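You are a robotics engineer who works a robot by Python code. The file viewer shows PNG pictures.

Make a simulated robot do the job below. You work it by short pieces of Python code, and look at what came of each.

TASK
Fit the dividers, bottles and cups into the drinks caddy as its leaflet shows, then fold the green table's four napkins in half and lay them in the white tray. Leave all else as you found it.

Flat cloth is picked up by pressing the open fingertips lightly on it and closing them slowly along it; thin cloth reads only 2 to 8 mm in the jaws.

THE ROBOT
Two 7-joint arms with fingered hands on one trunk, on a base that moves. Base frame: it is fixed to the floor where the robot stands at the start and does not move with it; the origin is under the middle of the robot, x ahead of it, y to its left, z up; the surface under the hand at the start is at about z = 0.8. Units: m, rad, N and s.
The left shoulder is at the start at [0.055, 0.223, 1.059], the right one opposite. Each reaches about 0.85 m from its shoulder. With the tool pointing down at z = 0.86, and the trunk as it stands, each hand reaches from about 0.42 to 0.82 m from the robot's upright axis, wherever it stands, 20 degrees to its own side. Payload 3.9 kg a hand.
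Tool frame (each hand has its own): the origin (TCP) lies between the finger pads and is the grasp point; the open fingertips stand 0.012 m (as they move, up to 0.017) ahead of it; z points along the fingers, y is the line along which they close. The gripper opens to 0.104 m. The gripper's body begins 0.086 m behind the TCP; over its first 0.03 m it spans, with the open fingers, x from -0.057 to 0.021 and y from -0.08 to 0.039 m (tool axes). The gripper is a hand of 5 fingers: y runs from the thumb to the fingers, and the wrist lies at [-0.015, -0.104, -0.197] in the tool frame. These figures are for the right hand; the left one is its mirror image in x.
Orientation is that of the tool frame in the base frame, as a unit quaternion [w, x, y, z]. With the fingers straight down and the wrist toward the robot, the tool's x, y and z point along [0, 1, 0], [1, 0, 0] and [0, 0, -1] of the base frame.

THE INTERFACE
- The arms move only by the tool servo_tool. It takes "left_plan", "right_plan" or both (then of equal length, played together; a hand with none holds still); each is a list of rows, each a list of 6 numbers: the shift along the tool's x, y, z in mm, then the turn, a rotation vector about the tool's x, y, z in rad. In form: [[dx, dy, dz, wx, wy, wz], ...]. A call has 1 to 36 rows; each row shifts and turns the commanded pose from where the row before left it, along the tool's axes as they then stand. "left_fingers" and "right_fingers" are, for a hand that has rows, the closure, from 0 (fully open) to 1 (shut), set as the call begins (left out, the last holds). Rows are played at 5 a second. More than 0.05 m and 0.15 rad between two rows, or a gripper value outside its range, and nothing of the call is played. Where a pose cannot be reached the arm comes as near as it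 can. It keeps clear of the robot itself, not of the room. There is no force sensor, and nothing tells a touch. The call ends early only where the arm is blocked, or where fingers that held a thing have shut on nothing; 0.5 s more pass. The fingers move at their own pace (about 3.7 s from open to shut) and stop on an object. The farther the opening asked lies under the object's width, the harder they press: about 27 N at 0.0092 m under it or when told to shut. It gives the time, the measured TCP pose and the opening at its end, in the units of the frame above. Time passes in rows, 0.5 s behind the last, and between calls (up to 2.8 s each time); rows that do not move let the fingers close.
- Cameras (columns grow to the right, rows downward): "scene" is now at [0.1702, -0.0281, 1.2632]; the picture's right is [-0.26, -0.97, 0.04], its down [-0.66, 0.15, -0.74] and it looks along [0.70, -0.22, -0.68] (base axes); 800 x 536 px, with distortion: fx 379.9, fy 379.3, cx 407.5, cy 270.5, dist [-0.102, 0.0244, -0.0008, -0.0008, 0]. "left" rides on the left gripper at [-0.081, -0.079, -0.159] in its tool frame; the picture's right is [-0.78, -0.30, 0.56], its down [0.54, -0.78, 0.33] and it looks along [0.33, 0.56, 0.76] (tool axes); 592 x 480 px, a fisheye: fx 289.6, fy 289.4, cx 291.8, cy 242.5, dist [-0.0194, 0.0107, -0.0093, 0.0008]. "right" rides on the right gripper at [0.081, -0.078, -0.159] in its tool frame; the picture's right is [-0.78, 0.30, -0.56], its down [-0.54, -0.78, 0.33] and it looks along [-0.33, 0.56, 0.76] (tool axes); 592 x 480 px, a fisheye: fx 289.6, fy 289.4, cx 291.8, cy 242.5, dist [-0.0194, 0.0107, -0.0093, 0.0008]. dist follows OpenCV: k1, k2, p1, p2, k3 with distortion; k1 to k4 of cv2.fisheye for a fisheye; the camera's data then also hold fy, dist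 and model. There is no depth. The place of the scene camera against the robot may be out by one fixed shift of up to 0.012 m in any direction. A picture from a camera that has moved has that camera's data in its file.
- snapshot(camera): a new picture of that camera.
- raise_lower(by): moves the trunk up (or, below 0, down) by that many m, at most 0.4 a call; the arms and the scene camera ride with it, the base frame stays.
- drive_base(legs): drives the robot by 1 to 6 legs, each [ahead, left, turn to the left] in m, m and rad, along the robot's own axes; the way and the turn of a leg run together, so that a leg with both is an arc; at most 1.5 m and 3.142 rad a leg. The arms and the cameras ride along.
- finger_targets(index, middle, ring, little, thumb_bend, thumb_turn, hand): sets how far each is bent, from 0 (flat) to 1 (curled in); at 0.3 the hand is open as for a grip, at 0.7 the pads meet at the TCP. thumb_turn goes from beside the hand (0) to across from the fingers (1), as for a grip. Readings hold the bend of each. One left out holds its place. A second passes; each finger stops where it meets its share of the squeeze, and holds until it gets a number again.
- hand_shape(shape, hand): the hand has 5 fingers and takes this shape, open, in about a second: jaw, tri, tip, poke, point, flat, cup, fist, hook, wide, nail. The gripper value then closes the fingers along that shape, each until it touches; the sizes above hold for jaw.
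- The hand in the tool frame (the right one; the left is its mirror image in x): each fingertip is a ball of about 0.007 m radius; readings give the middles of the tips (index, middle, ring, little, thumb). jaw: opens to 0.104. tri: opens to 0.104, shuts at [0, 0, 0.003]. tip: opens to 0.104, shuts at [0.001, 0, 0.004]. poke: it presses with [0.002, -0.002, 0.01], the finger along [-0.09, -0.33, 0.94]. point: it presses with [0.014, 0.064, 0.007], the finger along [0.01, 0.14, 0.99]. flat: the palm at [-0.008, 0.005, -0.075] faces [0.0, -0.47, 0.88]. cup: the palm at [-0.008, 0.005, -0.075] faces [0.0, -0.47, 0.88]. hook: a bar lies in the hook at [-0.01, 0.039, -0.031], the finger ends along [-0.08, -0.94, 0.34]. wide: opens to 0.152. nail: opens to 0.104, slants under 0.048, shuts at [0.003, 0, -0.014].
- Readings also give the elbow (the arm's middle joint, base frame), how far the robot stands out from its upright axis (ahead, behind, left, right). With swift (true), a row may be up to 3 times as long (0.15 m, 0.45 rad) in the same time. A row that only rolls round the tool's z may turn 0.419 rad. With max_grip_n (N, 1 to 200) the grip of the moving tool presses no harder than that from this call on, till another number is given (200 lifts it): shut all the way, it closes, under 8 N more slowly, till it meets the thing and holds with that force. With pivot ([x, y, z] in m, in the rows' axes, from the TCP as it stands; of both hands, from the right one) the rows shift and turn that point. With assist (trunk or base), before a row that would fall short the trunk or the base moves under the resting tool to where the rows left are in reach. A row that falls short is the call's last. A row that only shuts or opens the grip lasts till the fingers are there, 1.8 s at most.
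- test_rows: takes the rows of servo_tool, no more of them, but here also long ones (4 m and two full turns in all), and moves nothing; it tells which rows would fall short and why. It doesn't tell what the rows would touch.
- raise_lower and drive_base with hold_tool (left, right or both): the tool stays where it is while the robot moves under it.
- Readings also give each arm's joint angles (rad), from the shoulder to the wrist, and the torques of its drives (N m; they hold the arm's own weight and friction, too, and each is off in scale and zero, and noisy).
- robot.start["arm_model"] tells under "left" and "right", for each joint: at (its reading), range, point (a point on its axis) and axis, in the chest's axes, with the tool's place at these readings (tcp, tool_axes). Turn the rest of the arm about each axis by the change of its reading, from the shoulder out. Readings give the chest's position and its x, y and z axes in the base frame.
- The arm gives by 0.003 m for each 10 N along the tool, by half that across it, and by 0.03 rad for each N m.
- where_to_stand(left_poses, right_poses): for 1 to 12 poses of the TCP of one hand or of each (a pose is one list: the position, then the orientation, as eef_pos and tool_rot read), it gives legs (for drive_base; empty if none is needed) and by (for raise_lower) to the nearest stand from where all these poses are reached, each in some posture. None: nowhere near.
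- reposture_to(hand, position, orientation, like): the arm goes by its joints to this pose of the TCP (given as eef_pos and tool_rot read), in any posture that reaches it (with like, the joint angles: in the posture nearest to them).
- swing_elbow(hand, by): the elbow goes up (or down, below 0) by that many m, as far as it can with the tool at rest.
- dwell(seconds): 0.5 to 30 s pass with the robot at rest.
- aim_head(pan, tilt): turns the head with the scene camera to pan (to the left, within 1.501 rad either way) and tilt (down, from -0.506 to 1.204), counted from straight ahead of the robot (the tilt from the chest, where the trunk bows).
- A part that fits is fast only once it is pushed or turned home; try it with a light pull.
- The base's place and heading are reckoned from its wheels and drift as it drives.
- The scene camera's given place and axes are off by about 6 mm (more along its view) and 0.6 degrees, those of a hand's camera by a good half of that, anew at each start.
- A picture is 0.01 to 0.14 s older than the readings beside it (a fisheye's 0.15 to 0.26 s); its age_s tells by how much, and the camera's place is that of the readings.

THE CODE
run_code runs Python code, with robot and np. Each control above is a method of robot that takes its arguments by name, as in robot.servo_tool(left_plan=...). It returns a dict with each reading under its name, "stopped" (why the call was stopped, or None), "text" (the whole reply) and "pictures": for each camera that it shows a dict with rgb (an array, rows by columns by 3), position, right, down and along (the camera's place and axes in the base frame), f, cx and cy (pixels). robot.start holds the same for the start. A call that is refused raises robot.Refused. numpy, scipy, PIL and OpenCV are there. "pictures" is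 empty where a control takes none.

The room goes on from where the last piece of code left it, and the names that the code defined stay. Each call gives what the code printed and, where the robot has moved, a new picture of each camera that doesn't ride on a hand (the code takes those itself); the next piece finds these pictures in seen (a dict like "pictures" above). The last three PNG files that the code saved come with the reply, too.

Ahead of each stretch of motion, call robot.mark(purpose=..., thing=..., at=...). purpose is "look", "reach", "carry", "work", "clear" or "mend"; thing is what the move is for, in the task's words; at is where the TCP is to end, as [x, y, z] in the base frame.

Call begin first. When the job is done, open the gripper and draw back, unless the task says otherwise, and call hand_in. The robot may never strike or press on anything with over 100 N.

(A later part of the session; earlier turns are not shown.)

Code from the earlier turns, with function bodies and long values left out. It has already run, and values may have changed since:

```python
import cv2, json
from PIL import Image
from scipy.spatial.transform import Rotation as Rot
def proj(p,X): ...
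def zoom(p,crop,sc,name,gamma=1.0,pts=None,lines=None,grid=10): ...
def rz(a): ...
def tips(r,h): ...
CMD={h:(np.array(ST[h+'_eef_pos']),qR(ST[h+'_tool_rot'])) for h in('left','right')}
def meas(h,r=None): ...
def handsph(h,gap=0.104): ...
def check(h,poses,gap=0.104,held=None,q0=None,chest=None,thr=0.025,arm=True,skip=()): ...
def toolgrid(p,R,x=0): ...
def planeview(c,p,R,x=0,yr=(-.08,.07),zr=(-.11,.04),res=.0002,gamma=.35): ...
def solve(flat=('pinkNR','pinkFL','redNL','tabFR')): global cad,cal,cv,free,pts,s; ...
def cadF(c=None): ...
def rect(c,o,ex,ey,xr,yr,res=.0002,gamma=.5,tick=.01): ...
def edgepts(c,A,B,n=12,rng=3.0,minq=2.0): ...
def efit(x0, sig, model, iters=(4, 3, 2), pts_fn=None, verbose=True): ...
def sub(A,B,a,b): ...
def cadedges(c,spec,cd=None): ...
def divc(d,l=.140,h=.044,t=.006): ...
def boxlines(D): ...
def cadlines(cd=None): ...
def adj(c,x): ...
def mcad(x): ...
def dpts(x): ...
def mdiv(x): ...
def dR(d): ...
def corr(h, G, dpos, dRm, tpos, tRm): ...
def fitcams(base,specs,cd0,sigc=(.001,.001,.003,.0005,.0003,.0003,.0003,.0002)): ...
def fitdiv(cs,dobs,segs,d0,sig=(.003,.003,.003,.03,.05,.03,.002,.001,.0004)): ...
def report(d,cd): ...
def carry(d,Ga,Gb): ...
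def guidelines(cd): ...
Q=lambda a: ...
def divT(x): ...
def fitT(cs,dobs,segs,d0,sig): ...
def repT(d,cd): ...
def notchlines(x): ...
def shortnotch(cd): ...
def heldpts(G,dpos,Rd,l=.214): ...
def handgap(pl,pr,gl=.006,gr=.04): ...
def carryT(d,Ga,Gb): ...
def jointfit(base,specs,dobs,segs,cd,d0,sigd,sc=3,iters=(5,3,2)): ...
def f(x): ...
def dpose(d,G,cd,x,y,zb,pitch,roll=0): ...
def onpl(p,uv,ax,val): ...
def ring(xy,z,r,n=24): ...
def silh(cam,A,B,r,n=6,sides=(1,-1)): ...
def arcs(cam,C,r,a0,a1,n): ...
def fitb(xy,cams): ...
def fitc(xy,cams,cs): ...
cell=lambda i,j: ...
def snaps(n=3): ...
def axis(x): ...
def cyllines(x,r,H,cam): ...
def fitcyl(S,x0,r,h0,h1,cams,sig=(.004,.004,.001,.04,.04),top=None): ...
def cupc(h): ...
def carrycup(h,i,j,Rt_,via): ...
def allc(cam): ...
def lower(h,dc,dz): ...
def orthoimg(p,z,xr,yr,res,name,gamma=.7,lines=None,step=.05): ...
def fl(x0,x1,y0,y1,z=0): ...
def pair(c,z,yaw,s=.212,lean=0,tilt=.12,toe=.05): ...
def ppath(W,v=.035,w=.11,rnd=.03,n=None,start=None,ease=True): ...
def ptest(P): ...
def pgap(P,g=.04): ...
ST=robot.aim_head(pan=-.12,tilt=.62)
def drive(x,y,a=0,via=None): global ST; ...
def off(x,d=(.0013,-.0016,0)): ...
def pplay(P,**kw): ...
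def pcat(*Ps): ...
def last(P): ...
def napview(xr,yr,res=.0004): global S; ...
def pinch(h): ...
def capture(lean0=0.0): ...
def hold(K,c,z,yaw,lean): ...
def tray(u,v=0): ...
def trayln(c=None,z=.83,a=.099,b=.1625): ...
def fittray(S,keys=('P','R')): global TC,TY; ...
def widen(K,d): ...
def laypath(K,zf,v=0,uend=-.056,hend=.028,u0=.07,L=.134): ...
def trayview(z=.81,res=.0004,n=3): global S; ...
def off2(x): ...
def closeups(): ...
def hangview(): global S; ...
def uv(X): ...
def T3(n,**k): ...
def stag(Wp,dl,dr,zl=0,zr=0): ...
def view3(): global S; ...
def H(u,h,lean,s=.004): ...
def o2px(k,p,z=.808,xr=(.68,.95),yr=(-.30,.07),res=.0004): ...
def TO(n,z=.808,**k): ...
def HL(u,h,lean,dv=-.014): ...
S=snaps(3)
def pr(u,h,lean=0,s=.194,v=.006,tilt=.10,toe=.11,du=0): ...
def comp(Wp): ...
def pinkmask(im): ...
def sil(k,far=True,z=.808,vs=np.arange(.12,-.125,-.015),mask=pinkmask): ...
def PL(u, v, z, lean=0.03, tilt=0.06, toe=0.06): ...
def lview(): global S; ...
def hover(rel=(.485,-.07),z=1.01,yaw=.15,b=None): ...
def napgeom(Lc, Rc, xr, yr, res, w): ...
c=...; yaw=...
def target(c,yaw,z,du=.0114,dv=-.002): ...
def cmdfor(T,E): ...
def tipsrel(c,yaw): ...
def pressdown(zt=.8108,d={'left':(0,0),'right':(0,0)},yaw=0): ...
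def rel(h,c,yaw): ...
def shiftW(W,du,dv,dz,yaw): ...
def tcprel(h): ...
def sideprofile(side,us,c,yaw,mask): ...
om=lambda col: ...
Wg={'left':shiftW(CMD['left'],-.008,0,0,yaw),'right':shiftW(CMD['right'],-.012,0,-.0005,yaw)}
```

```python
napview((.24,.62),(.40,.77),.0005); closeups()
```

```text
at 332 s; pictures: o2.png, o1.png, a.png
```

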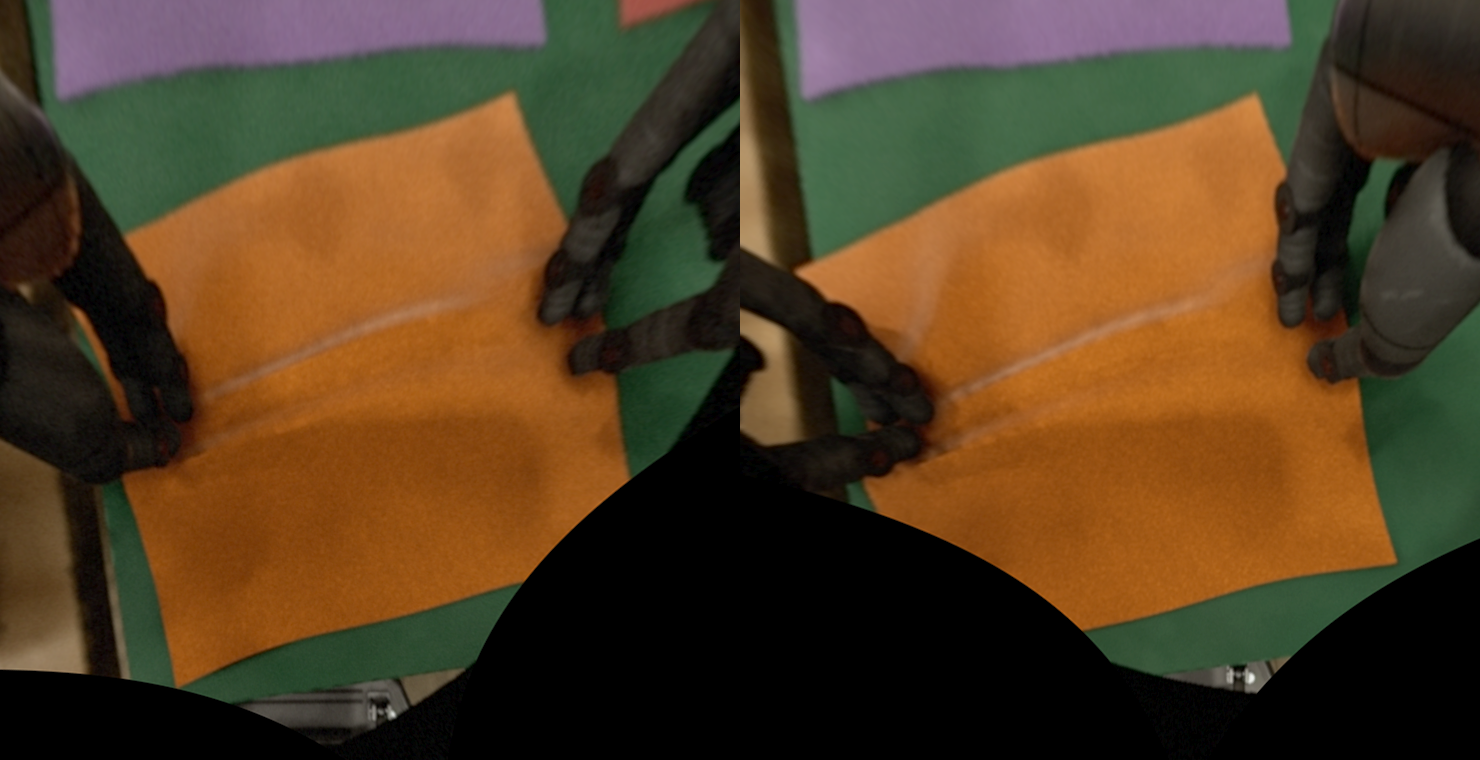

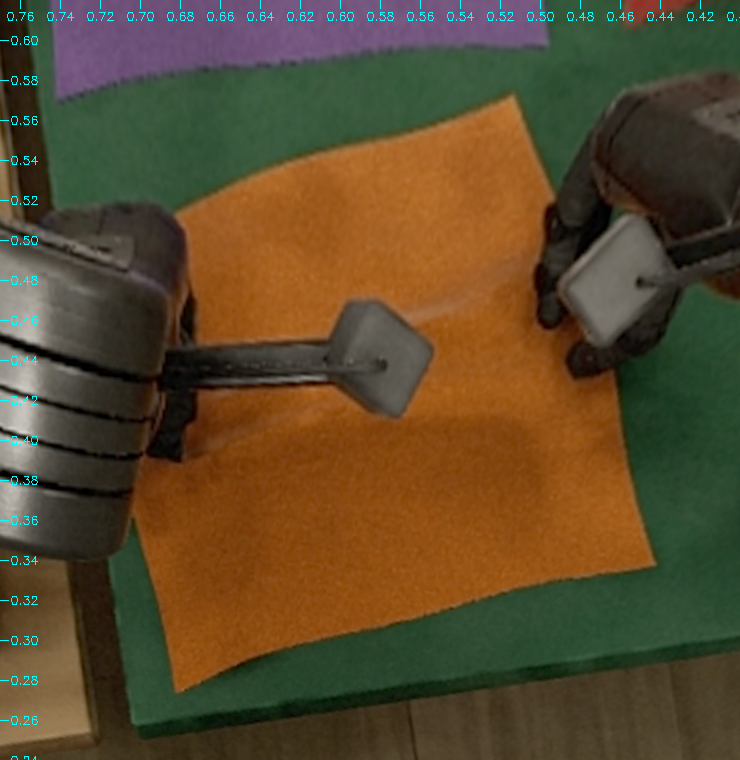

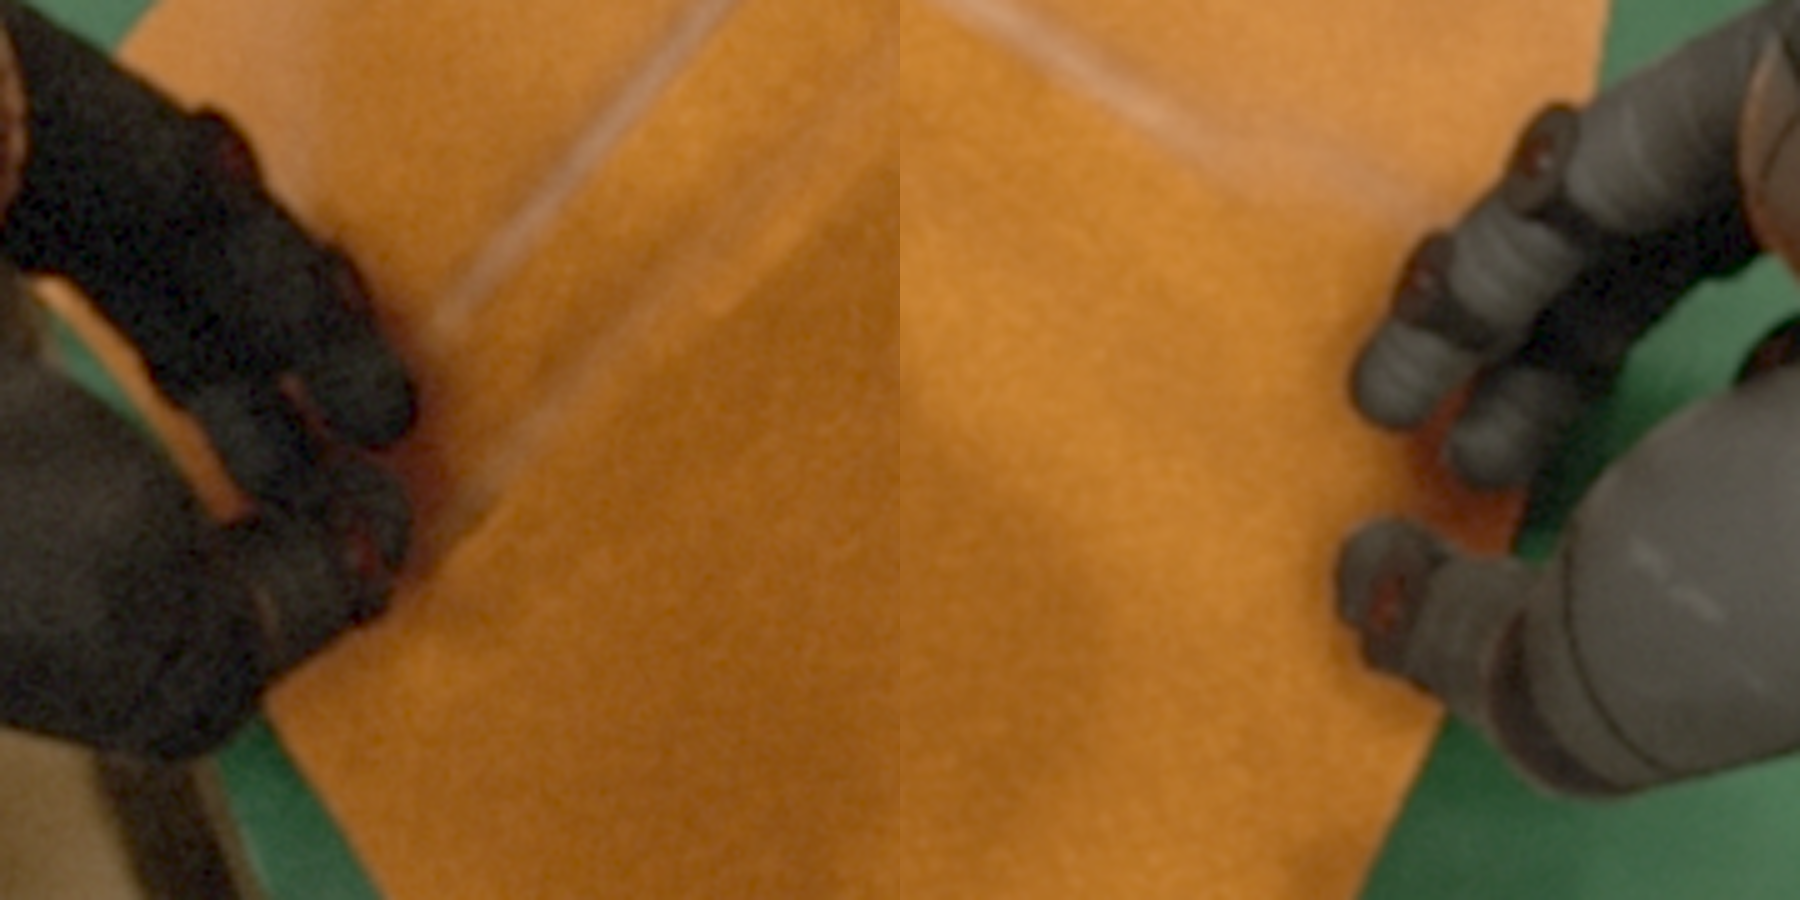

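```python
import inspect, linecache
napview((.24,.62),(.40,.77),.0005)
Image.fromarray(np.hstack([S['L']['rgb'],S['R']['rgb']])).resize((1776,720),Image.LANCZOS).save('h.png')
print(c,yaw); tipsrel(c,yaw)
```

```text
[0.4306 0.5873] 0.1585321434521545
left [array([-0.0029,  0.0927,  0.8092]), array([-0.    ,  0.1094,  0.8092]), array([-0.0142,  0.1011,  0.8112])]
right [array([ 0.0156, -0.0945,  0.8086]), array([ 0.0163, -0.1114,  0.8092]), array([-0.008 , -0.1059,  0.8101])]
at 332 s; pictures: o2.png, o1.png, h.png
```

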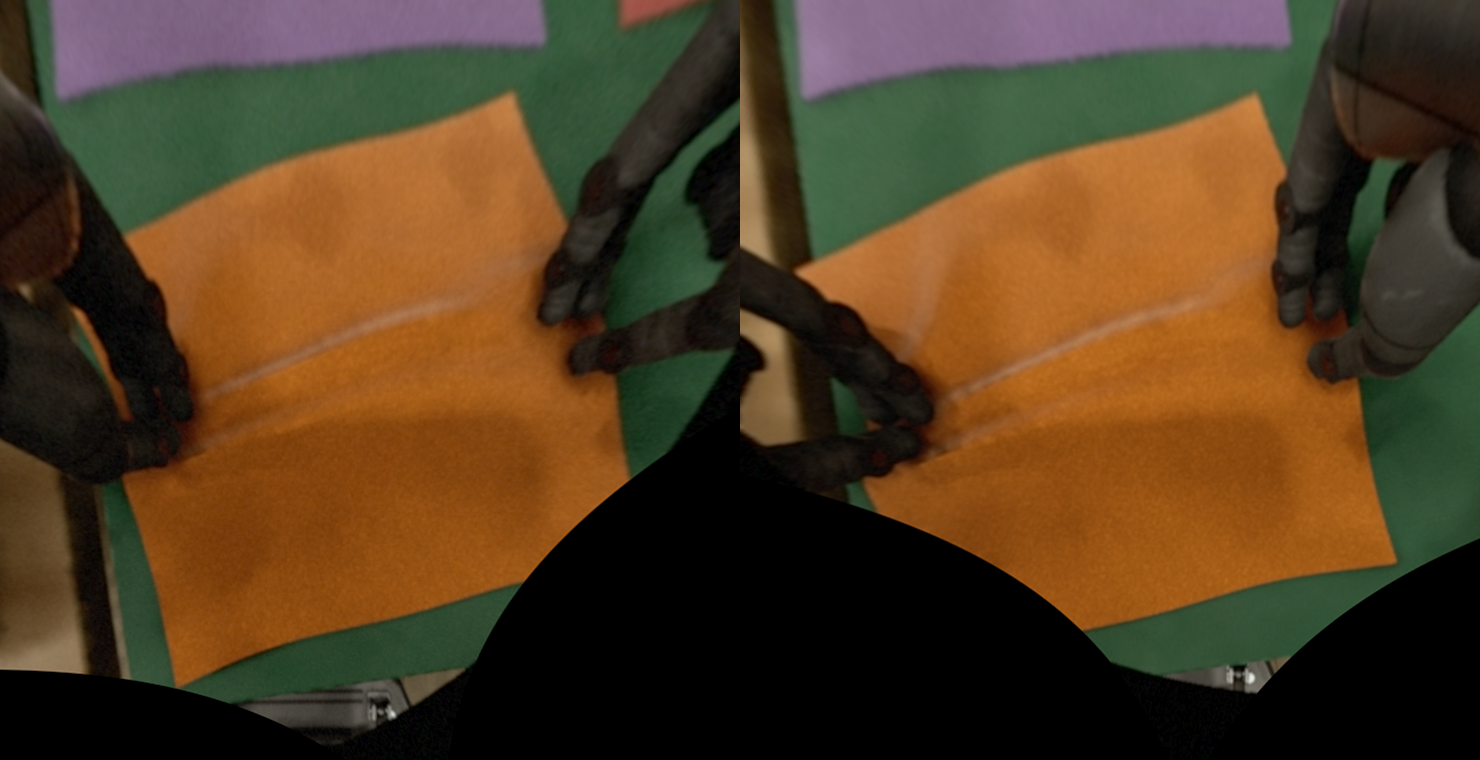

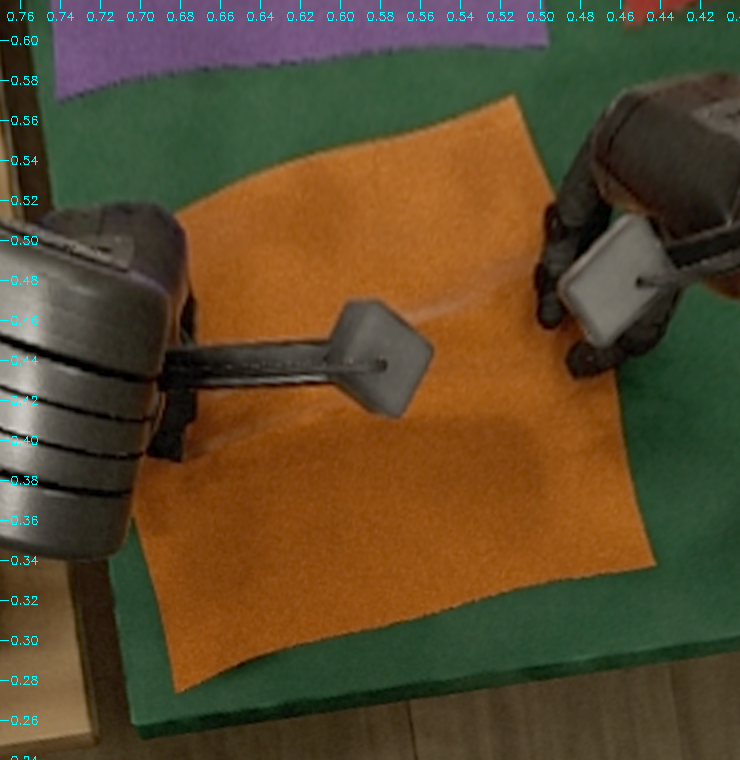

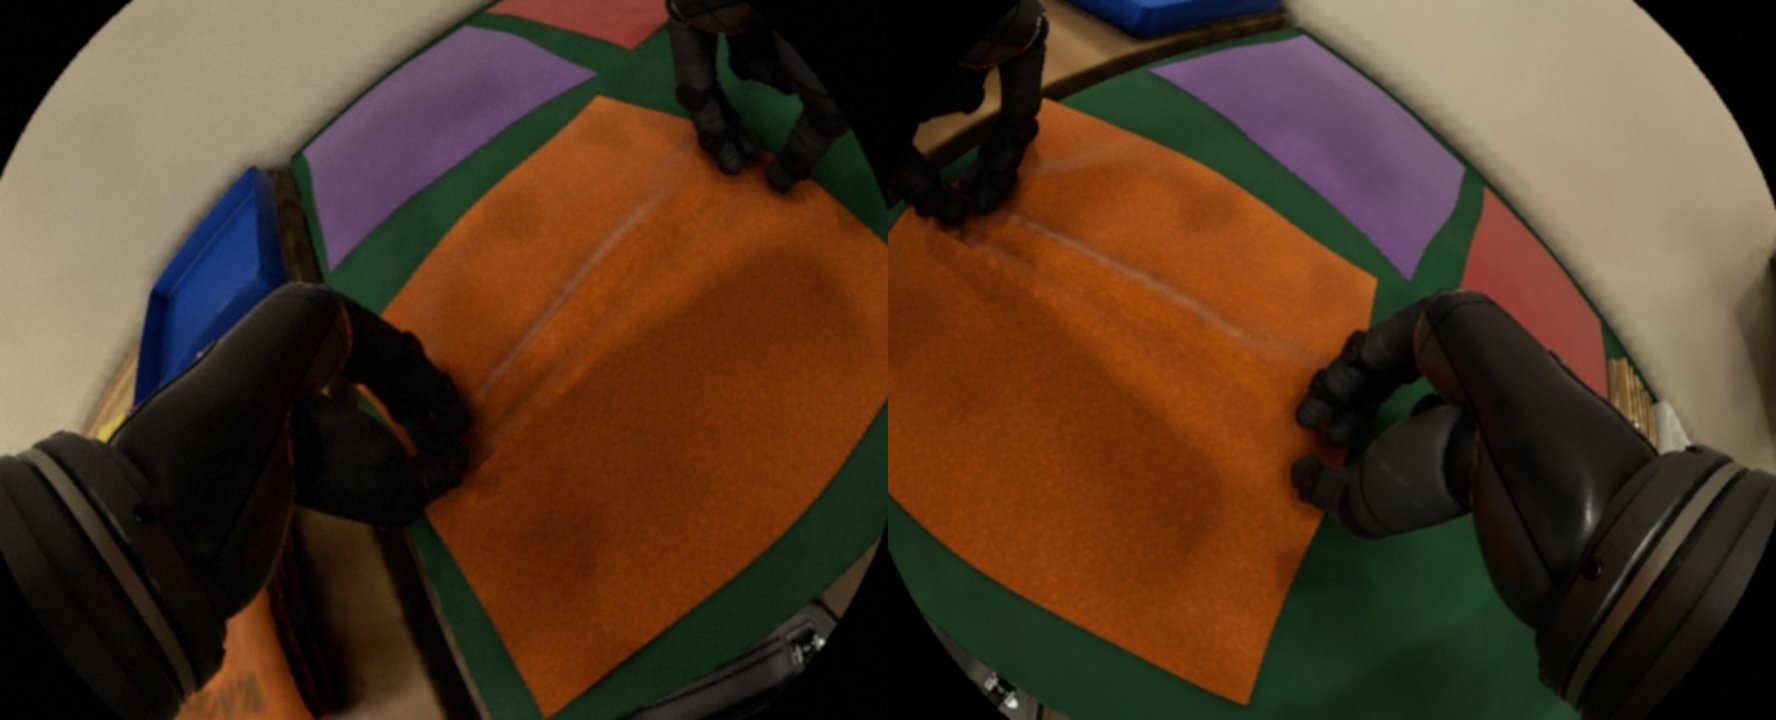

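```python
print({k:ST[k] for k in ST if 'finger' in k or 'gap' in k})
S=snaps(6)
a=(255*(S['R']['rgb'][80:200,0:140]/255.)**.5).astype(np.uint8); b=(255*(S['L']['rgb'][50:170,430:570]/255.)**.5).astype(np.uint8)
Image.fromarray(np.hstack([cv2.resize(x,None,fx=6.5,fy=6.5,interpolation=cv2.INTER_CUBIC) for x in(a,b)])).save('b.png')
closeups()
```

```text
{'left_finger_gap': 0.0108, 'left_fingertips': [[-0.0083, 0.0077, 0.0028], [0.0086, 0.0087, 0.002], [0.0253, -0.0068, -0.0629], [0.0359, -0.0081, -0.0685], [-0.0013, -0.0044, 0.0003]], 'right_finger_gap': 0.0123, 'right_fingertips': [[0.0083, 0.0132, 0.0042], [-0.0085, 0.0121, 0.0027], [-0.0245, -0.0077, -0.057], [-0.0361, -0.0093, -0.0639], [-0.0002, -0.0115, 0.0016]]}
at 332 s; pictures: b.png, a.png
```

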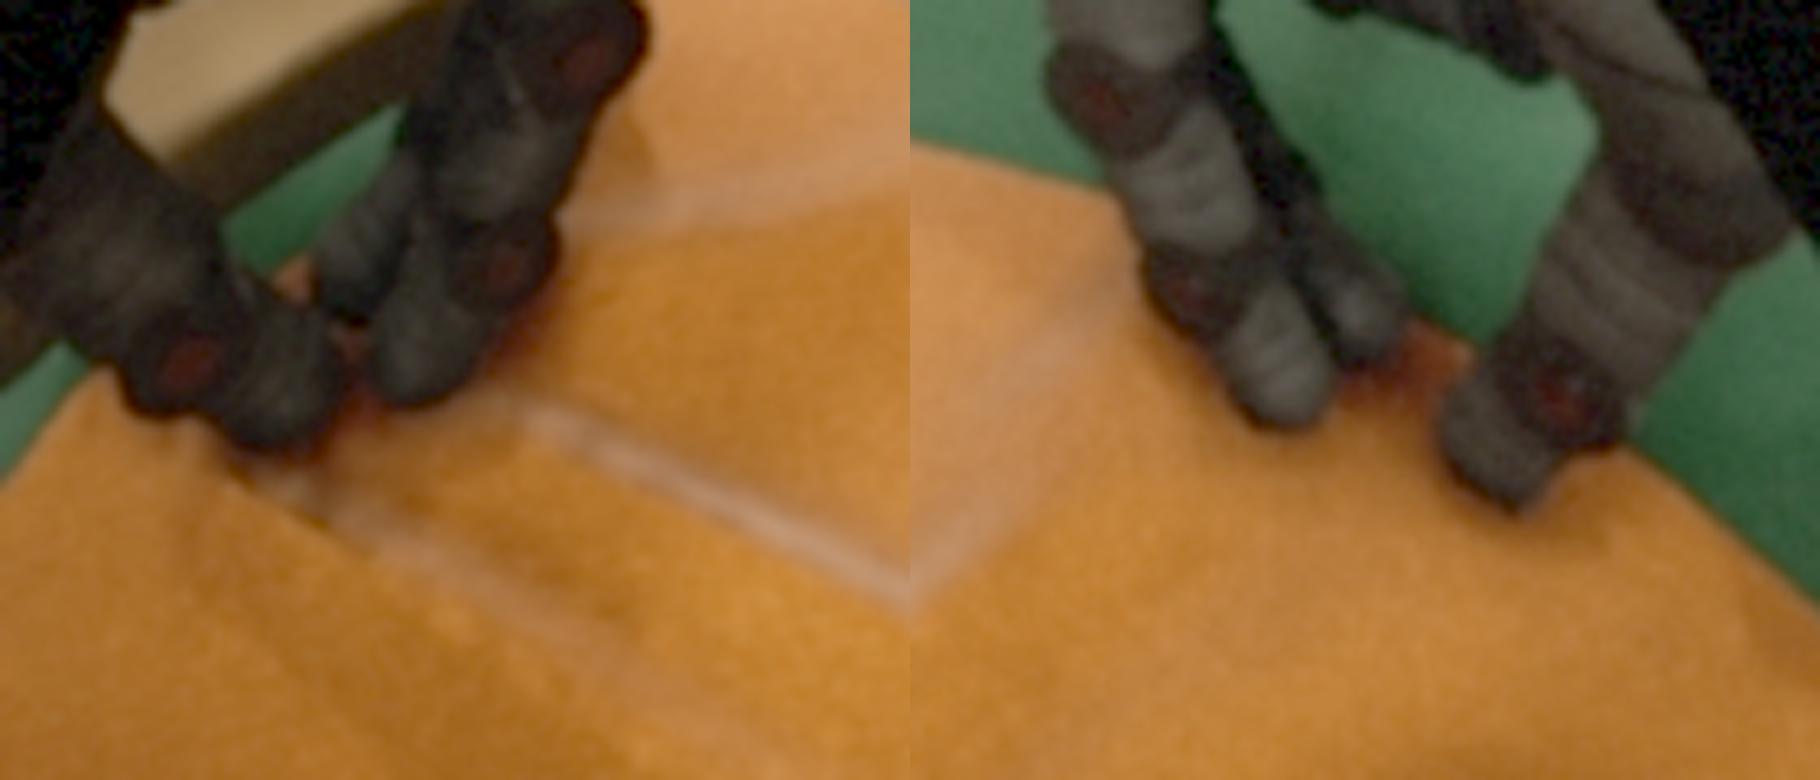

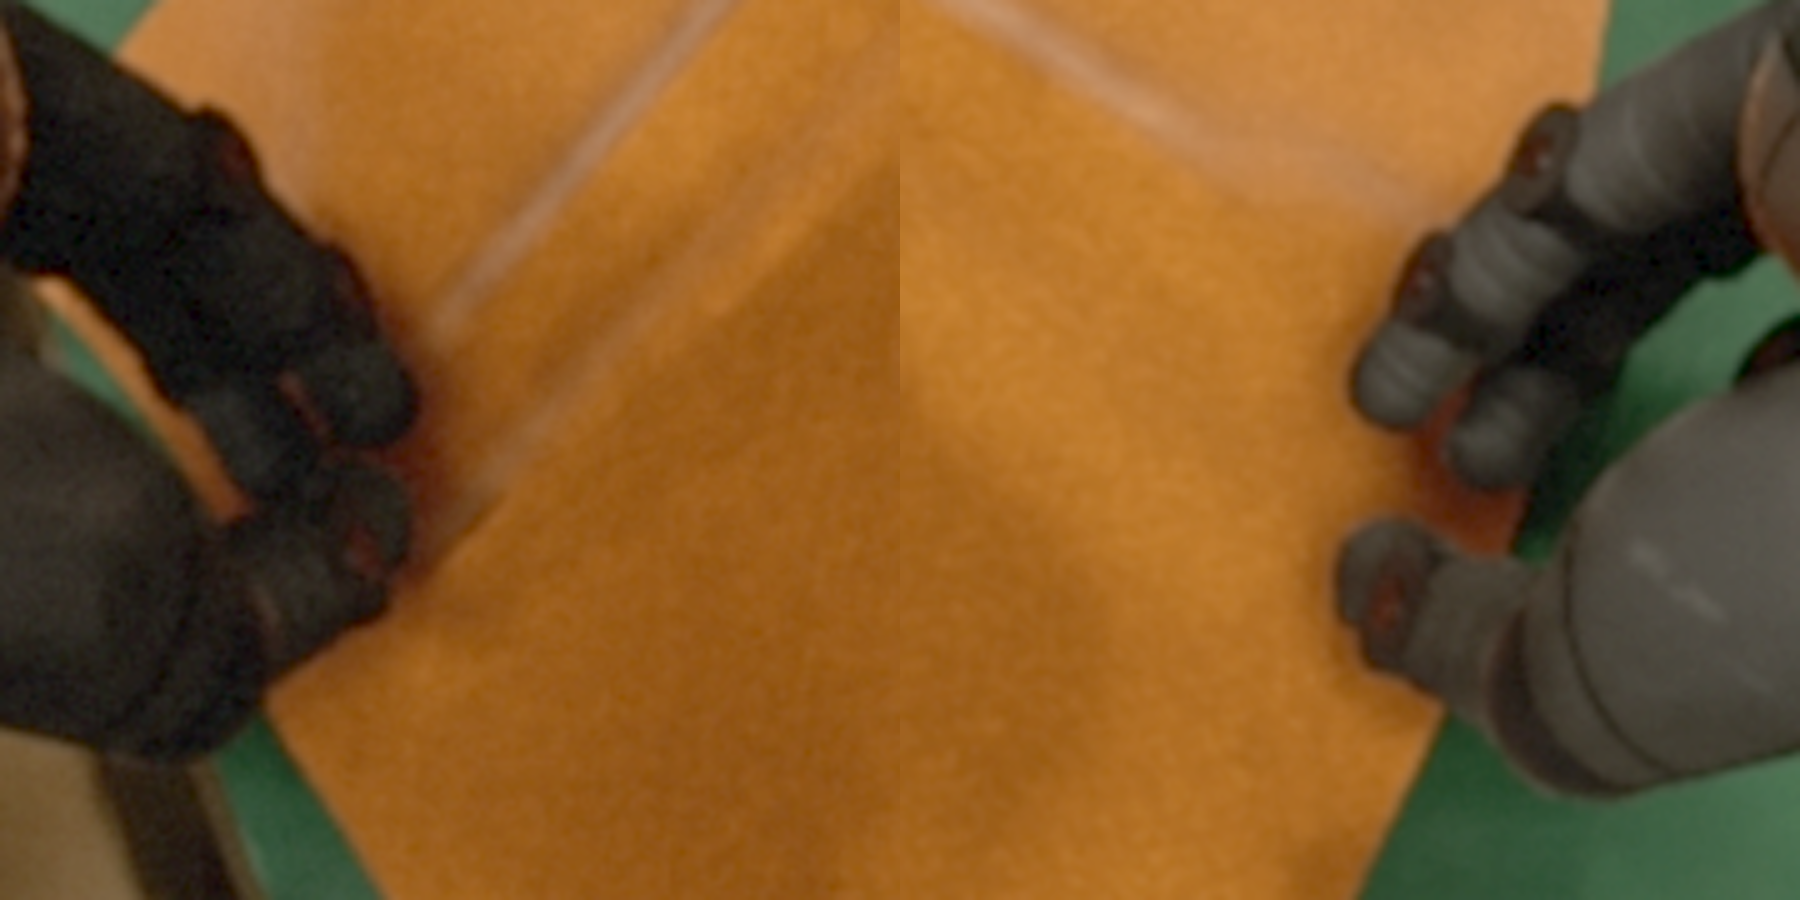

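```python
robot.mark(purpose='mend',thing='orange napkin',at=[0.45,0.485,0.835])
W={h:(CMD[h][0]+[0,0,.022],CMD[h][1]) for h in CMD}
P=ppath([W],n=5)
try:
    pplay({h:P[h][:3] for h in P})
except RuntimeError as e: print('stop',e)
print({k:ST[k] for k in ST if 'fingertips' in k})
try:
    pplay(ppath([W],n=8),lf=.3,rf=.3,max_grip_n=200)
except RuntimeError as e: print('stop',e)
print({k:ST[k] for k in ST if 'fingertips' in k or 'gap' in k})
```

```text
left pos [0.4048 0.6866 0.8262] err mm [-0.2  0.2 -0.4] rot err [0. 0. 0.] gap 0.0118 elbow [0.322, 0.999, 1.099] 
   q [1.876, 0.443, -1.854, 2.199, 0.892, -1.456, 1.918] tq [15.8, -0.7, 4.61, 0.17, -0.85, -0.37, -0.14]
right pos [0.4503 0.4852 0.8273] err mm [-0.1  0.6  0.2] rot err [-0.002  0.001  0.001] gap 0.0121 elbow [0.23, 0.204, 1.183] 
   q [-0.806, 2.347, 0.686, 2.178, 0.887, -0.679, 1.482] tq [13.2, 3.66, 5.68, -1.1, -0.47, 0.2, 0.02]
{'left_fingertips': [[-0.0091, 0.0127, 0.0044], [0.0089, 0.0143, 0.0037], [0.0248, -0.0066, -0.0569], [0.0363, -0.0079, -0.0621], [0.0003, -0.0141, 0.0032]], 'right_fingertips': [[0.0099, 0.0149, 0.0037], [-0.0087, 0.0139, 0.0037], [-0.0248, -0.0071, -0.0557], [-0.0359, -0.0082, -0.0623], [-0.0006, -0.0147, 0.0034]]}
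left pos [0.4049 0.6862 0.8329] err mm [-0.1 -0.2 -0.6] rot err [0. 0. 0.] gap 0.0731 elbow [0.321, 1.0, 1.102] 
   q [1.888, 0.445, -1.841, 2.201, 0.909, -1.461, 1.911] tq [15.13, 0.08, 4.24, -0.1, -0.91, -0.3, -0.16]
right pos [0.4503 0.4847 0.8338] err mm [-0.1  0.1 -0.2] rot err [-0.002  0.001  0.001] gap 0.0755 elbow [0.227, 0.204, 1.1871] 
   q [-0.784, 2.347, 0.681, 2.182, 0.915, -0.675, 1.464] tq [12.34, 3.77, 5.91, -1.52, -0.55, 0.15, 0.04]
{'left_finger_gap': 0.0731, 'left_fingertips': [[-0.0089, 0.0428, 0.0038], [0.009, 0.0435, 0.0037], [0.0248, -0.0066, -0.0569], [0.0363, -0.0079, -0.0621], [-0.0008, -0.0441, 0.0027]], 'right_finger_gap': 0.0755, 'right_fingertips': [[0.0091, 0.0432, 0.0039], [-0.0092, 0.043, 0.0034], [-0.0248, -0.0071, -0.0557], [-0.0359, -0.0082, -0.0623], [-0.0005, -0.045, 0.003]]}
at 336 s; pictures: scene
```

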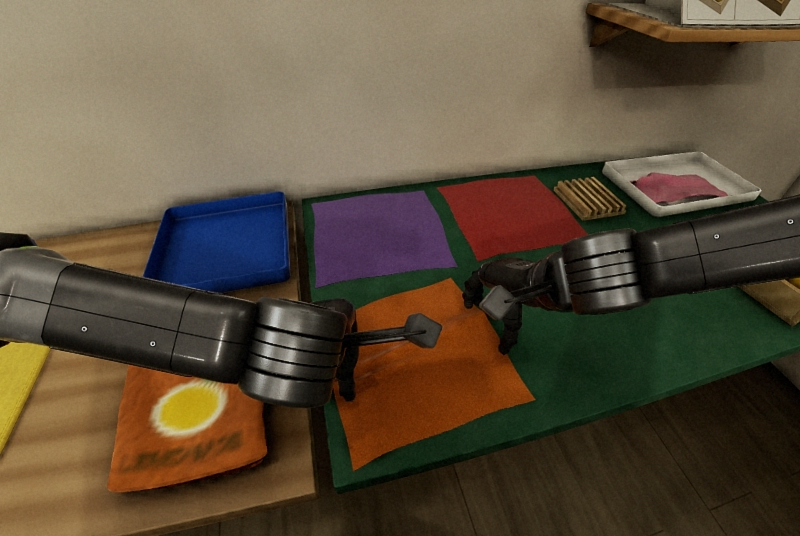

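```python
napview((.24,.62),(.40,.77),.0005)
a=(255*(S['R']['rgb'][60:260,0:200]/255.)**.5).astype(np.uint8); b=(255*(S['L']['rgb'][40:240,392:592]/255.)**.5).astype(np.uint8)
Image.fromarray(np.hstack([cv2.resize(x,None,fx=4.5,fy=4.5,interpolation=cv2.INTER_CUBIC) for x in(a,b)])).save('b.png')
tipsrel(c,yaw)
```

```text
left [array([0.0318, 0.0879, 0.8302]), array([0.0345, 0.1056, 0.8295]), array([-0.0537,  0.1059,  0.8295])]
right [array([ 0.0452, -0.0903,  0.8315]), array([ 0.0471, -0.1085,  0.831 ]), array([-0.0413, -0.1097,  0.8296])]
at 336 s; pictures: o2.png, o1.png, b.png
```

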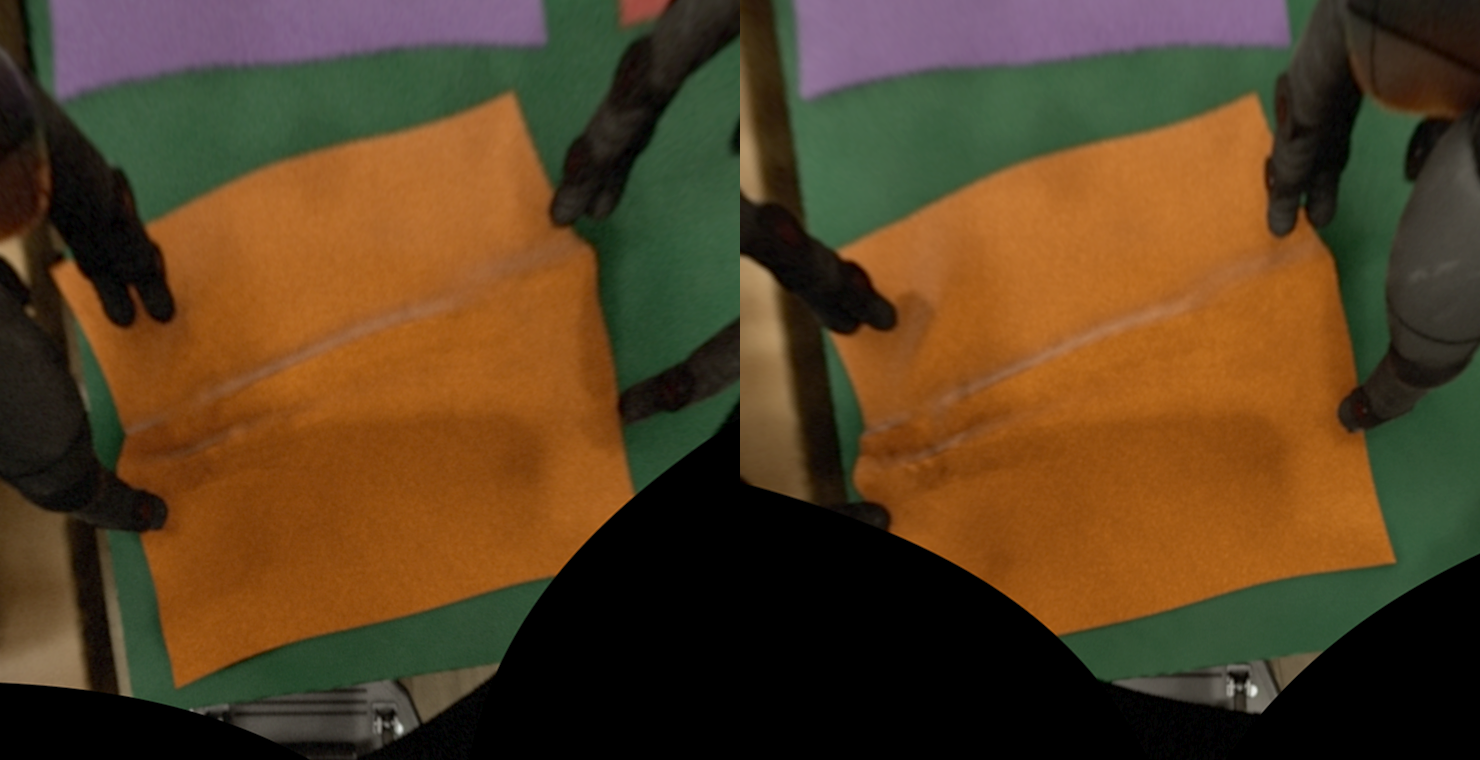

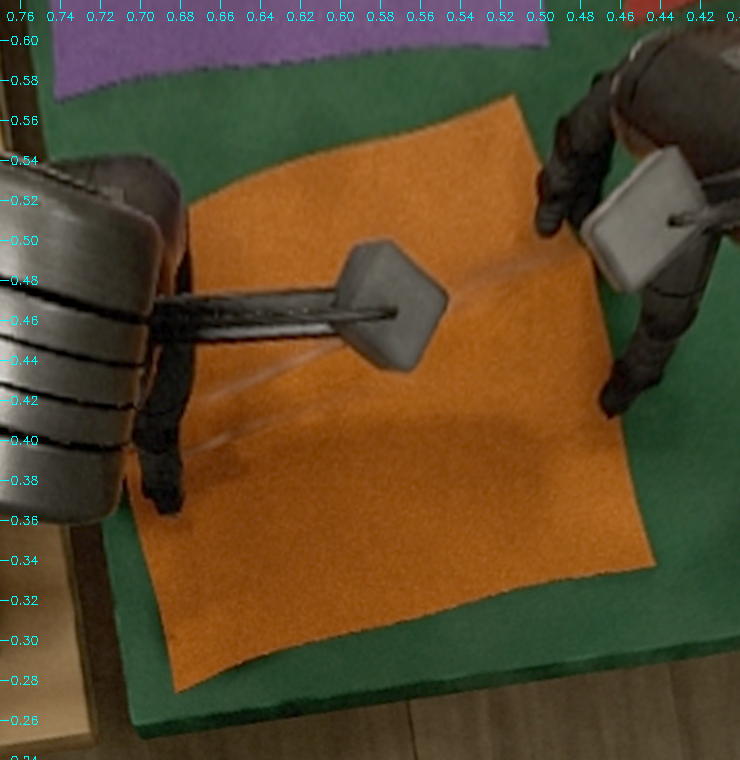

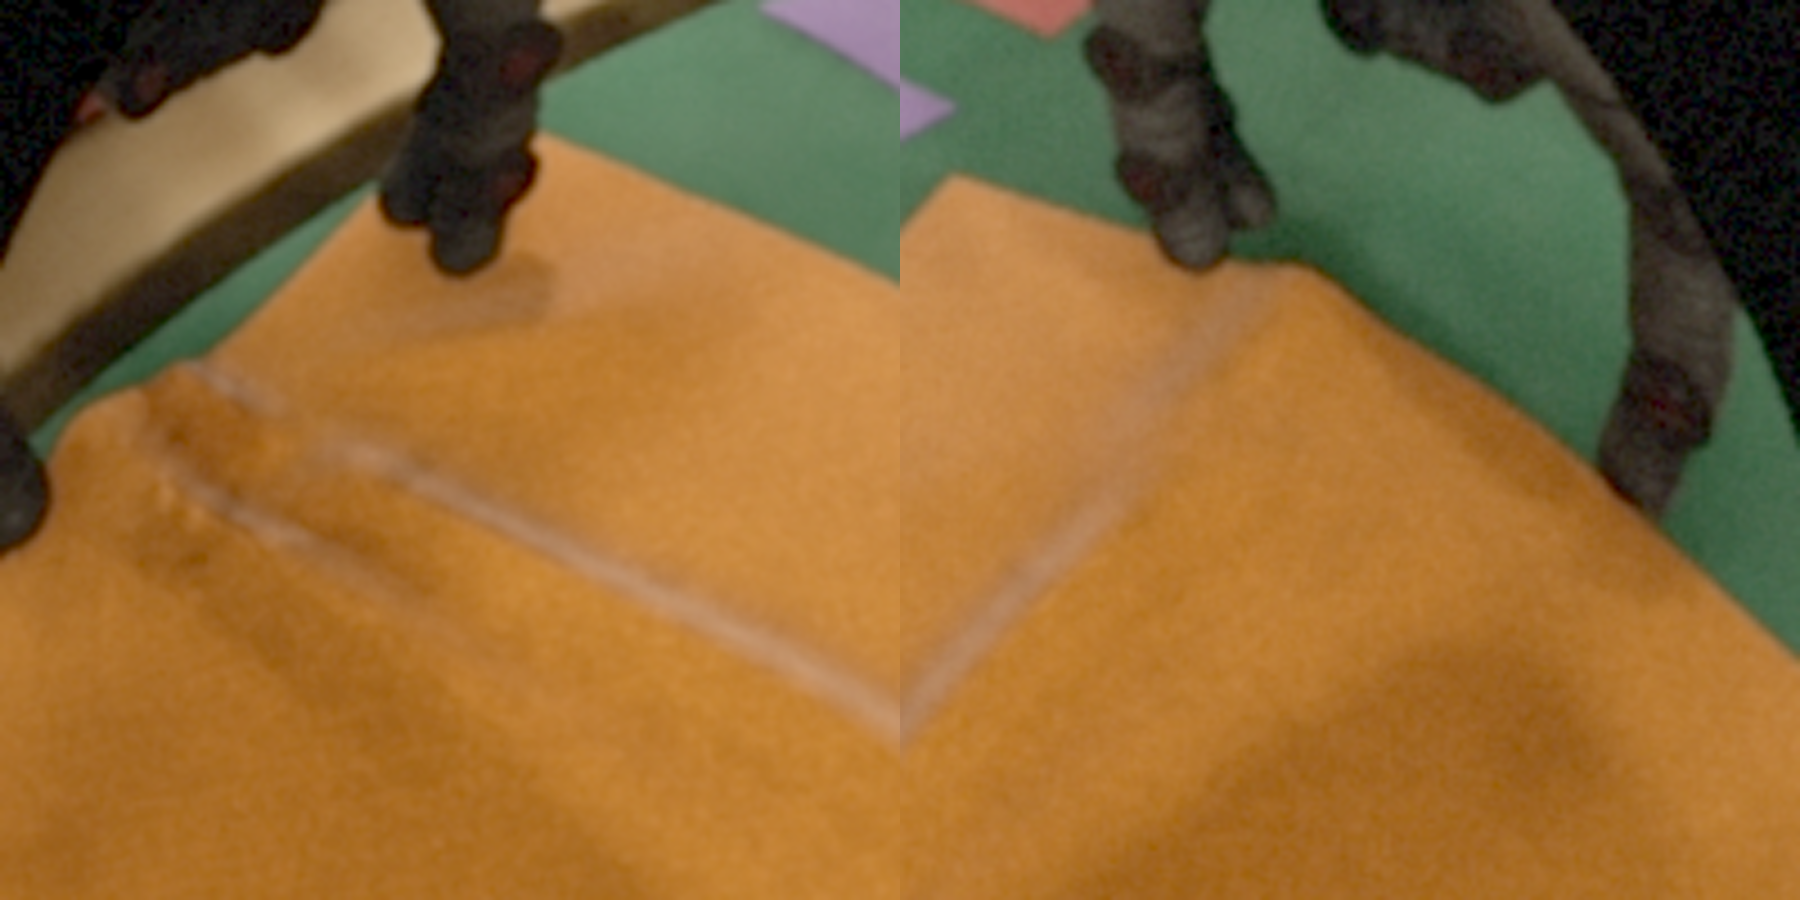

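```python
def level(h,zt,uc,dv,c,yaw):
    # pose that puts the tips level at height zt (unloaded), their middle at uc
    T=tips(ST,h)[[0,1,4]]; p,R=meas(h); f=(T[0]+T[1])/2; d=f-T[2]
    ang=np.arctan2(d[2],np.linalg.norm(d[:2])); ax=np.cross([0,0,1],d); ax/=np.linalg.norm(ax)
    Q=Rot.from_rotvec(ax*ang).as_matrix(); m=(f+T[2])/2
    u=(rz(yaw)[:2,:2].T@(m[:2]-c))[0]
    m2=m+np.r_[rz(yaw)[:2,:2]@[uc-u,dv],zt-m[2]]
    print(h,'level by',round(ang,4))
    return (m2+Q@(CMD[h][0]-m),Q@CMD[h][1])
W={'left':level('left',.808,-.018,.002,c,yaw),'right':level('right',.808,.011,.006,c,yaw)}
Wa={h:(W[h][0]+[0,0,.009],W[h][1]) for h in W}
P=pcat(ppath([Wa],n=4),ppath([W],n=4,start=Wa))
print(pgap(P))
```

```text
left level by 0.0034
right level by 0.0189
0.0205
at 336 s; pictures: none, as the robot has not moved
```

```python
robot.mark(purpose='reach',thing='orange napkin',at=W['right'][0].tolist())
pplay(P,lf=.42,rf=.25)
tipsrel(c,yaw); print({k:ST[k] for k in ST if 'fingertips' in k or 'gap' in k})
```

```text
left pos [0.3972 0.6868 0.8127] err mm [ 0.1 -0.4  0.9] rot err [ 0.    -0.001 -0.   ] gap 0.0603 elbow [0.323, 0.998, 1.088] 
   q [1.841, 0.438, -1.869, 2.213, 0.848, -1.466, 1.946] tq [14.23, 0.24, 3.46, 0.36, -0.56, -0.16, -0.16]
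right pos [0.4578 0.4916 0.8122] err mm [-0.2 -0.3  0.7] rot err [-0.002 -0.005  0.002] gap 0.0766 elbow [0.245, 0.215, 1.176] 
   q [-0.864, 2.389, 0.7, 2.133, 0.867, -0.672, 1.504] tq [12.77, 3.42, 4.77, -1.74, -0.57, 0.16, 0.01]
left [array([0.0185, 0.0906, 0.81  ]), array([0.0207, 0.1085, 0.809 ]), array([-0.0552,  0.1079,  0.8093])]
right [array([ 0.0548, -0.0843,  0.8093]), array([ 0.0568, -0.1026,  0.8088]), array([-0.0345, -0.1037,  0.809 ])]
{'left_finger_gap': 0.0603, 'left_fingertips': [[-0.0086, 0.037, 0.0036], [0.0094, 0.0371, 0.0037], [0.0248, -0.0066, -0.0569], [0.0372, -0.0078, -0.062], [0.0001, -0.0382, 0.0029]], 'right_finger_gap': 0.0766, 'right_fingertips': [[0.0093, 0.0444, 0.004], [-0.0091, 0.0443, 0.0035], [-0.0243, -0.0068, -0.0568], [-0.0358, -0.008, -0.0631], [0.0001, -0.0465, 0.0026]]}
at 338 s; pictures: scene
```

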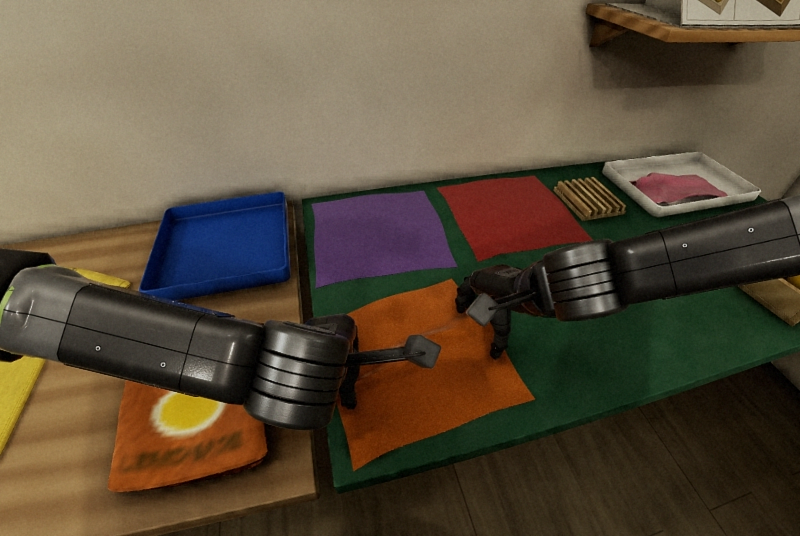

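```python
def sideviews():
    a=(255*(S['R']['rgb'][60:260,0:200]/255.)**.5).astype(np.uint8); b=(255*(S['L']['rgb'][40:240,392:592]/255.)**.5).astype(np.uint8)
    Image.fromarray(np.hstack([cv2.resize(x,None,fx=4.5,fy=4.5,interpolation=cv2.INTER_CUBIC) for x in(a,b)])).save('b.png')
napview((.24,.62),(.40,.77),.0005); sideviews()
```

```text
at 339 s; pictures: o2.png, o1.png, b.png
```

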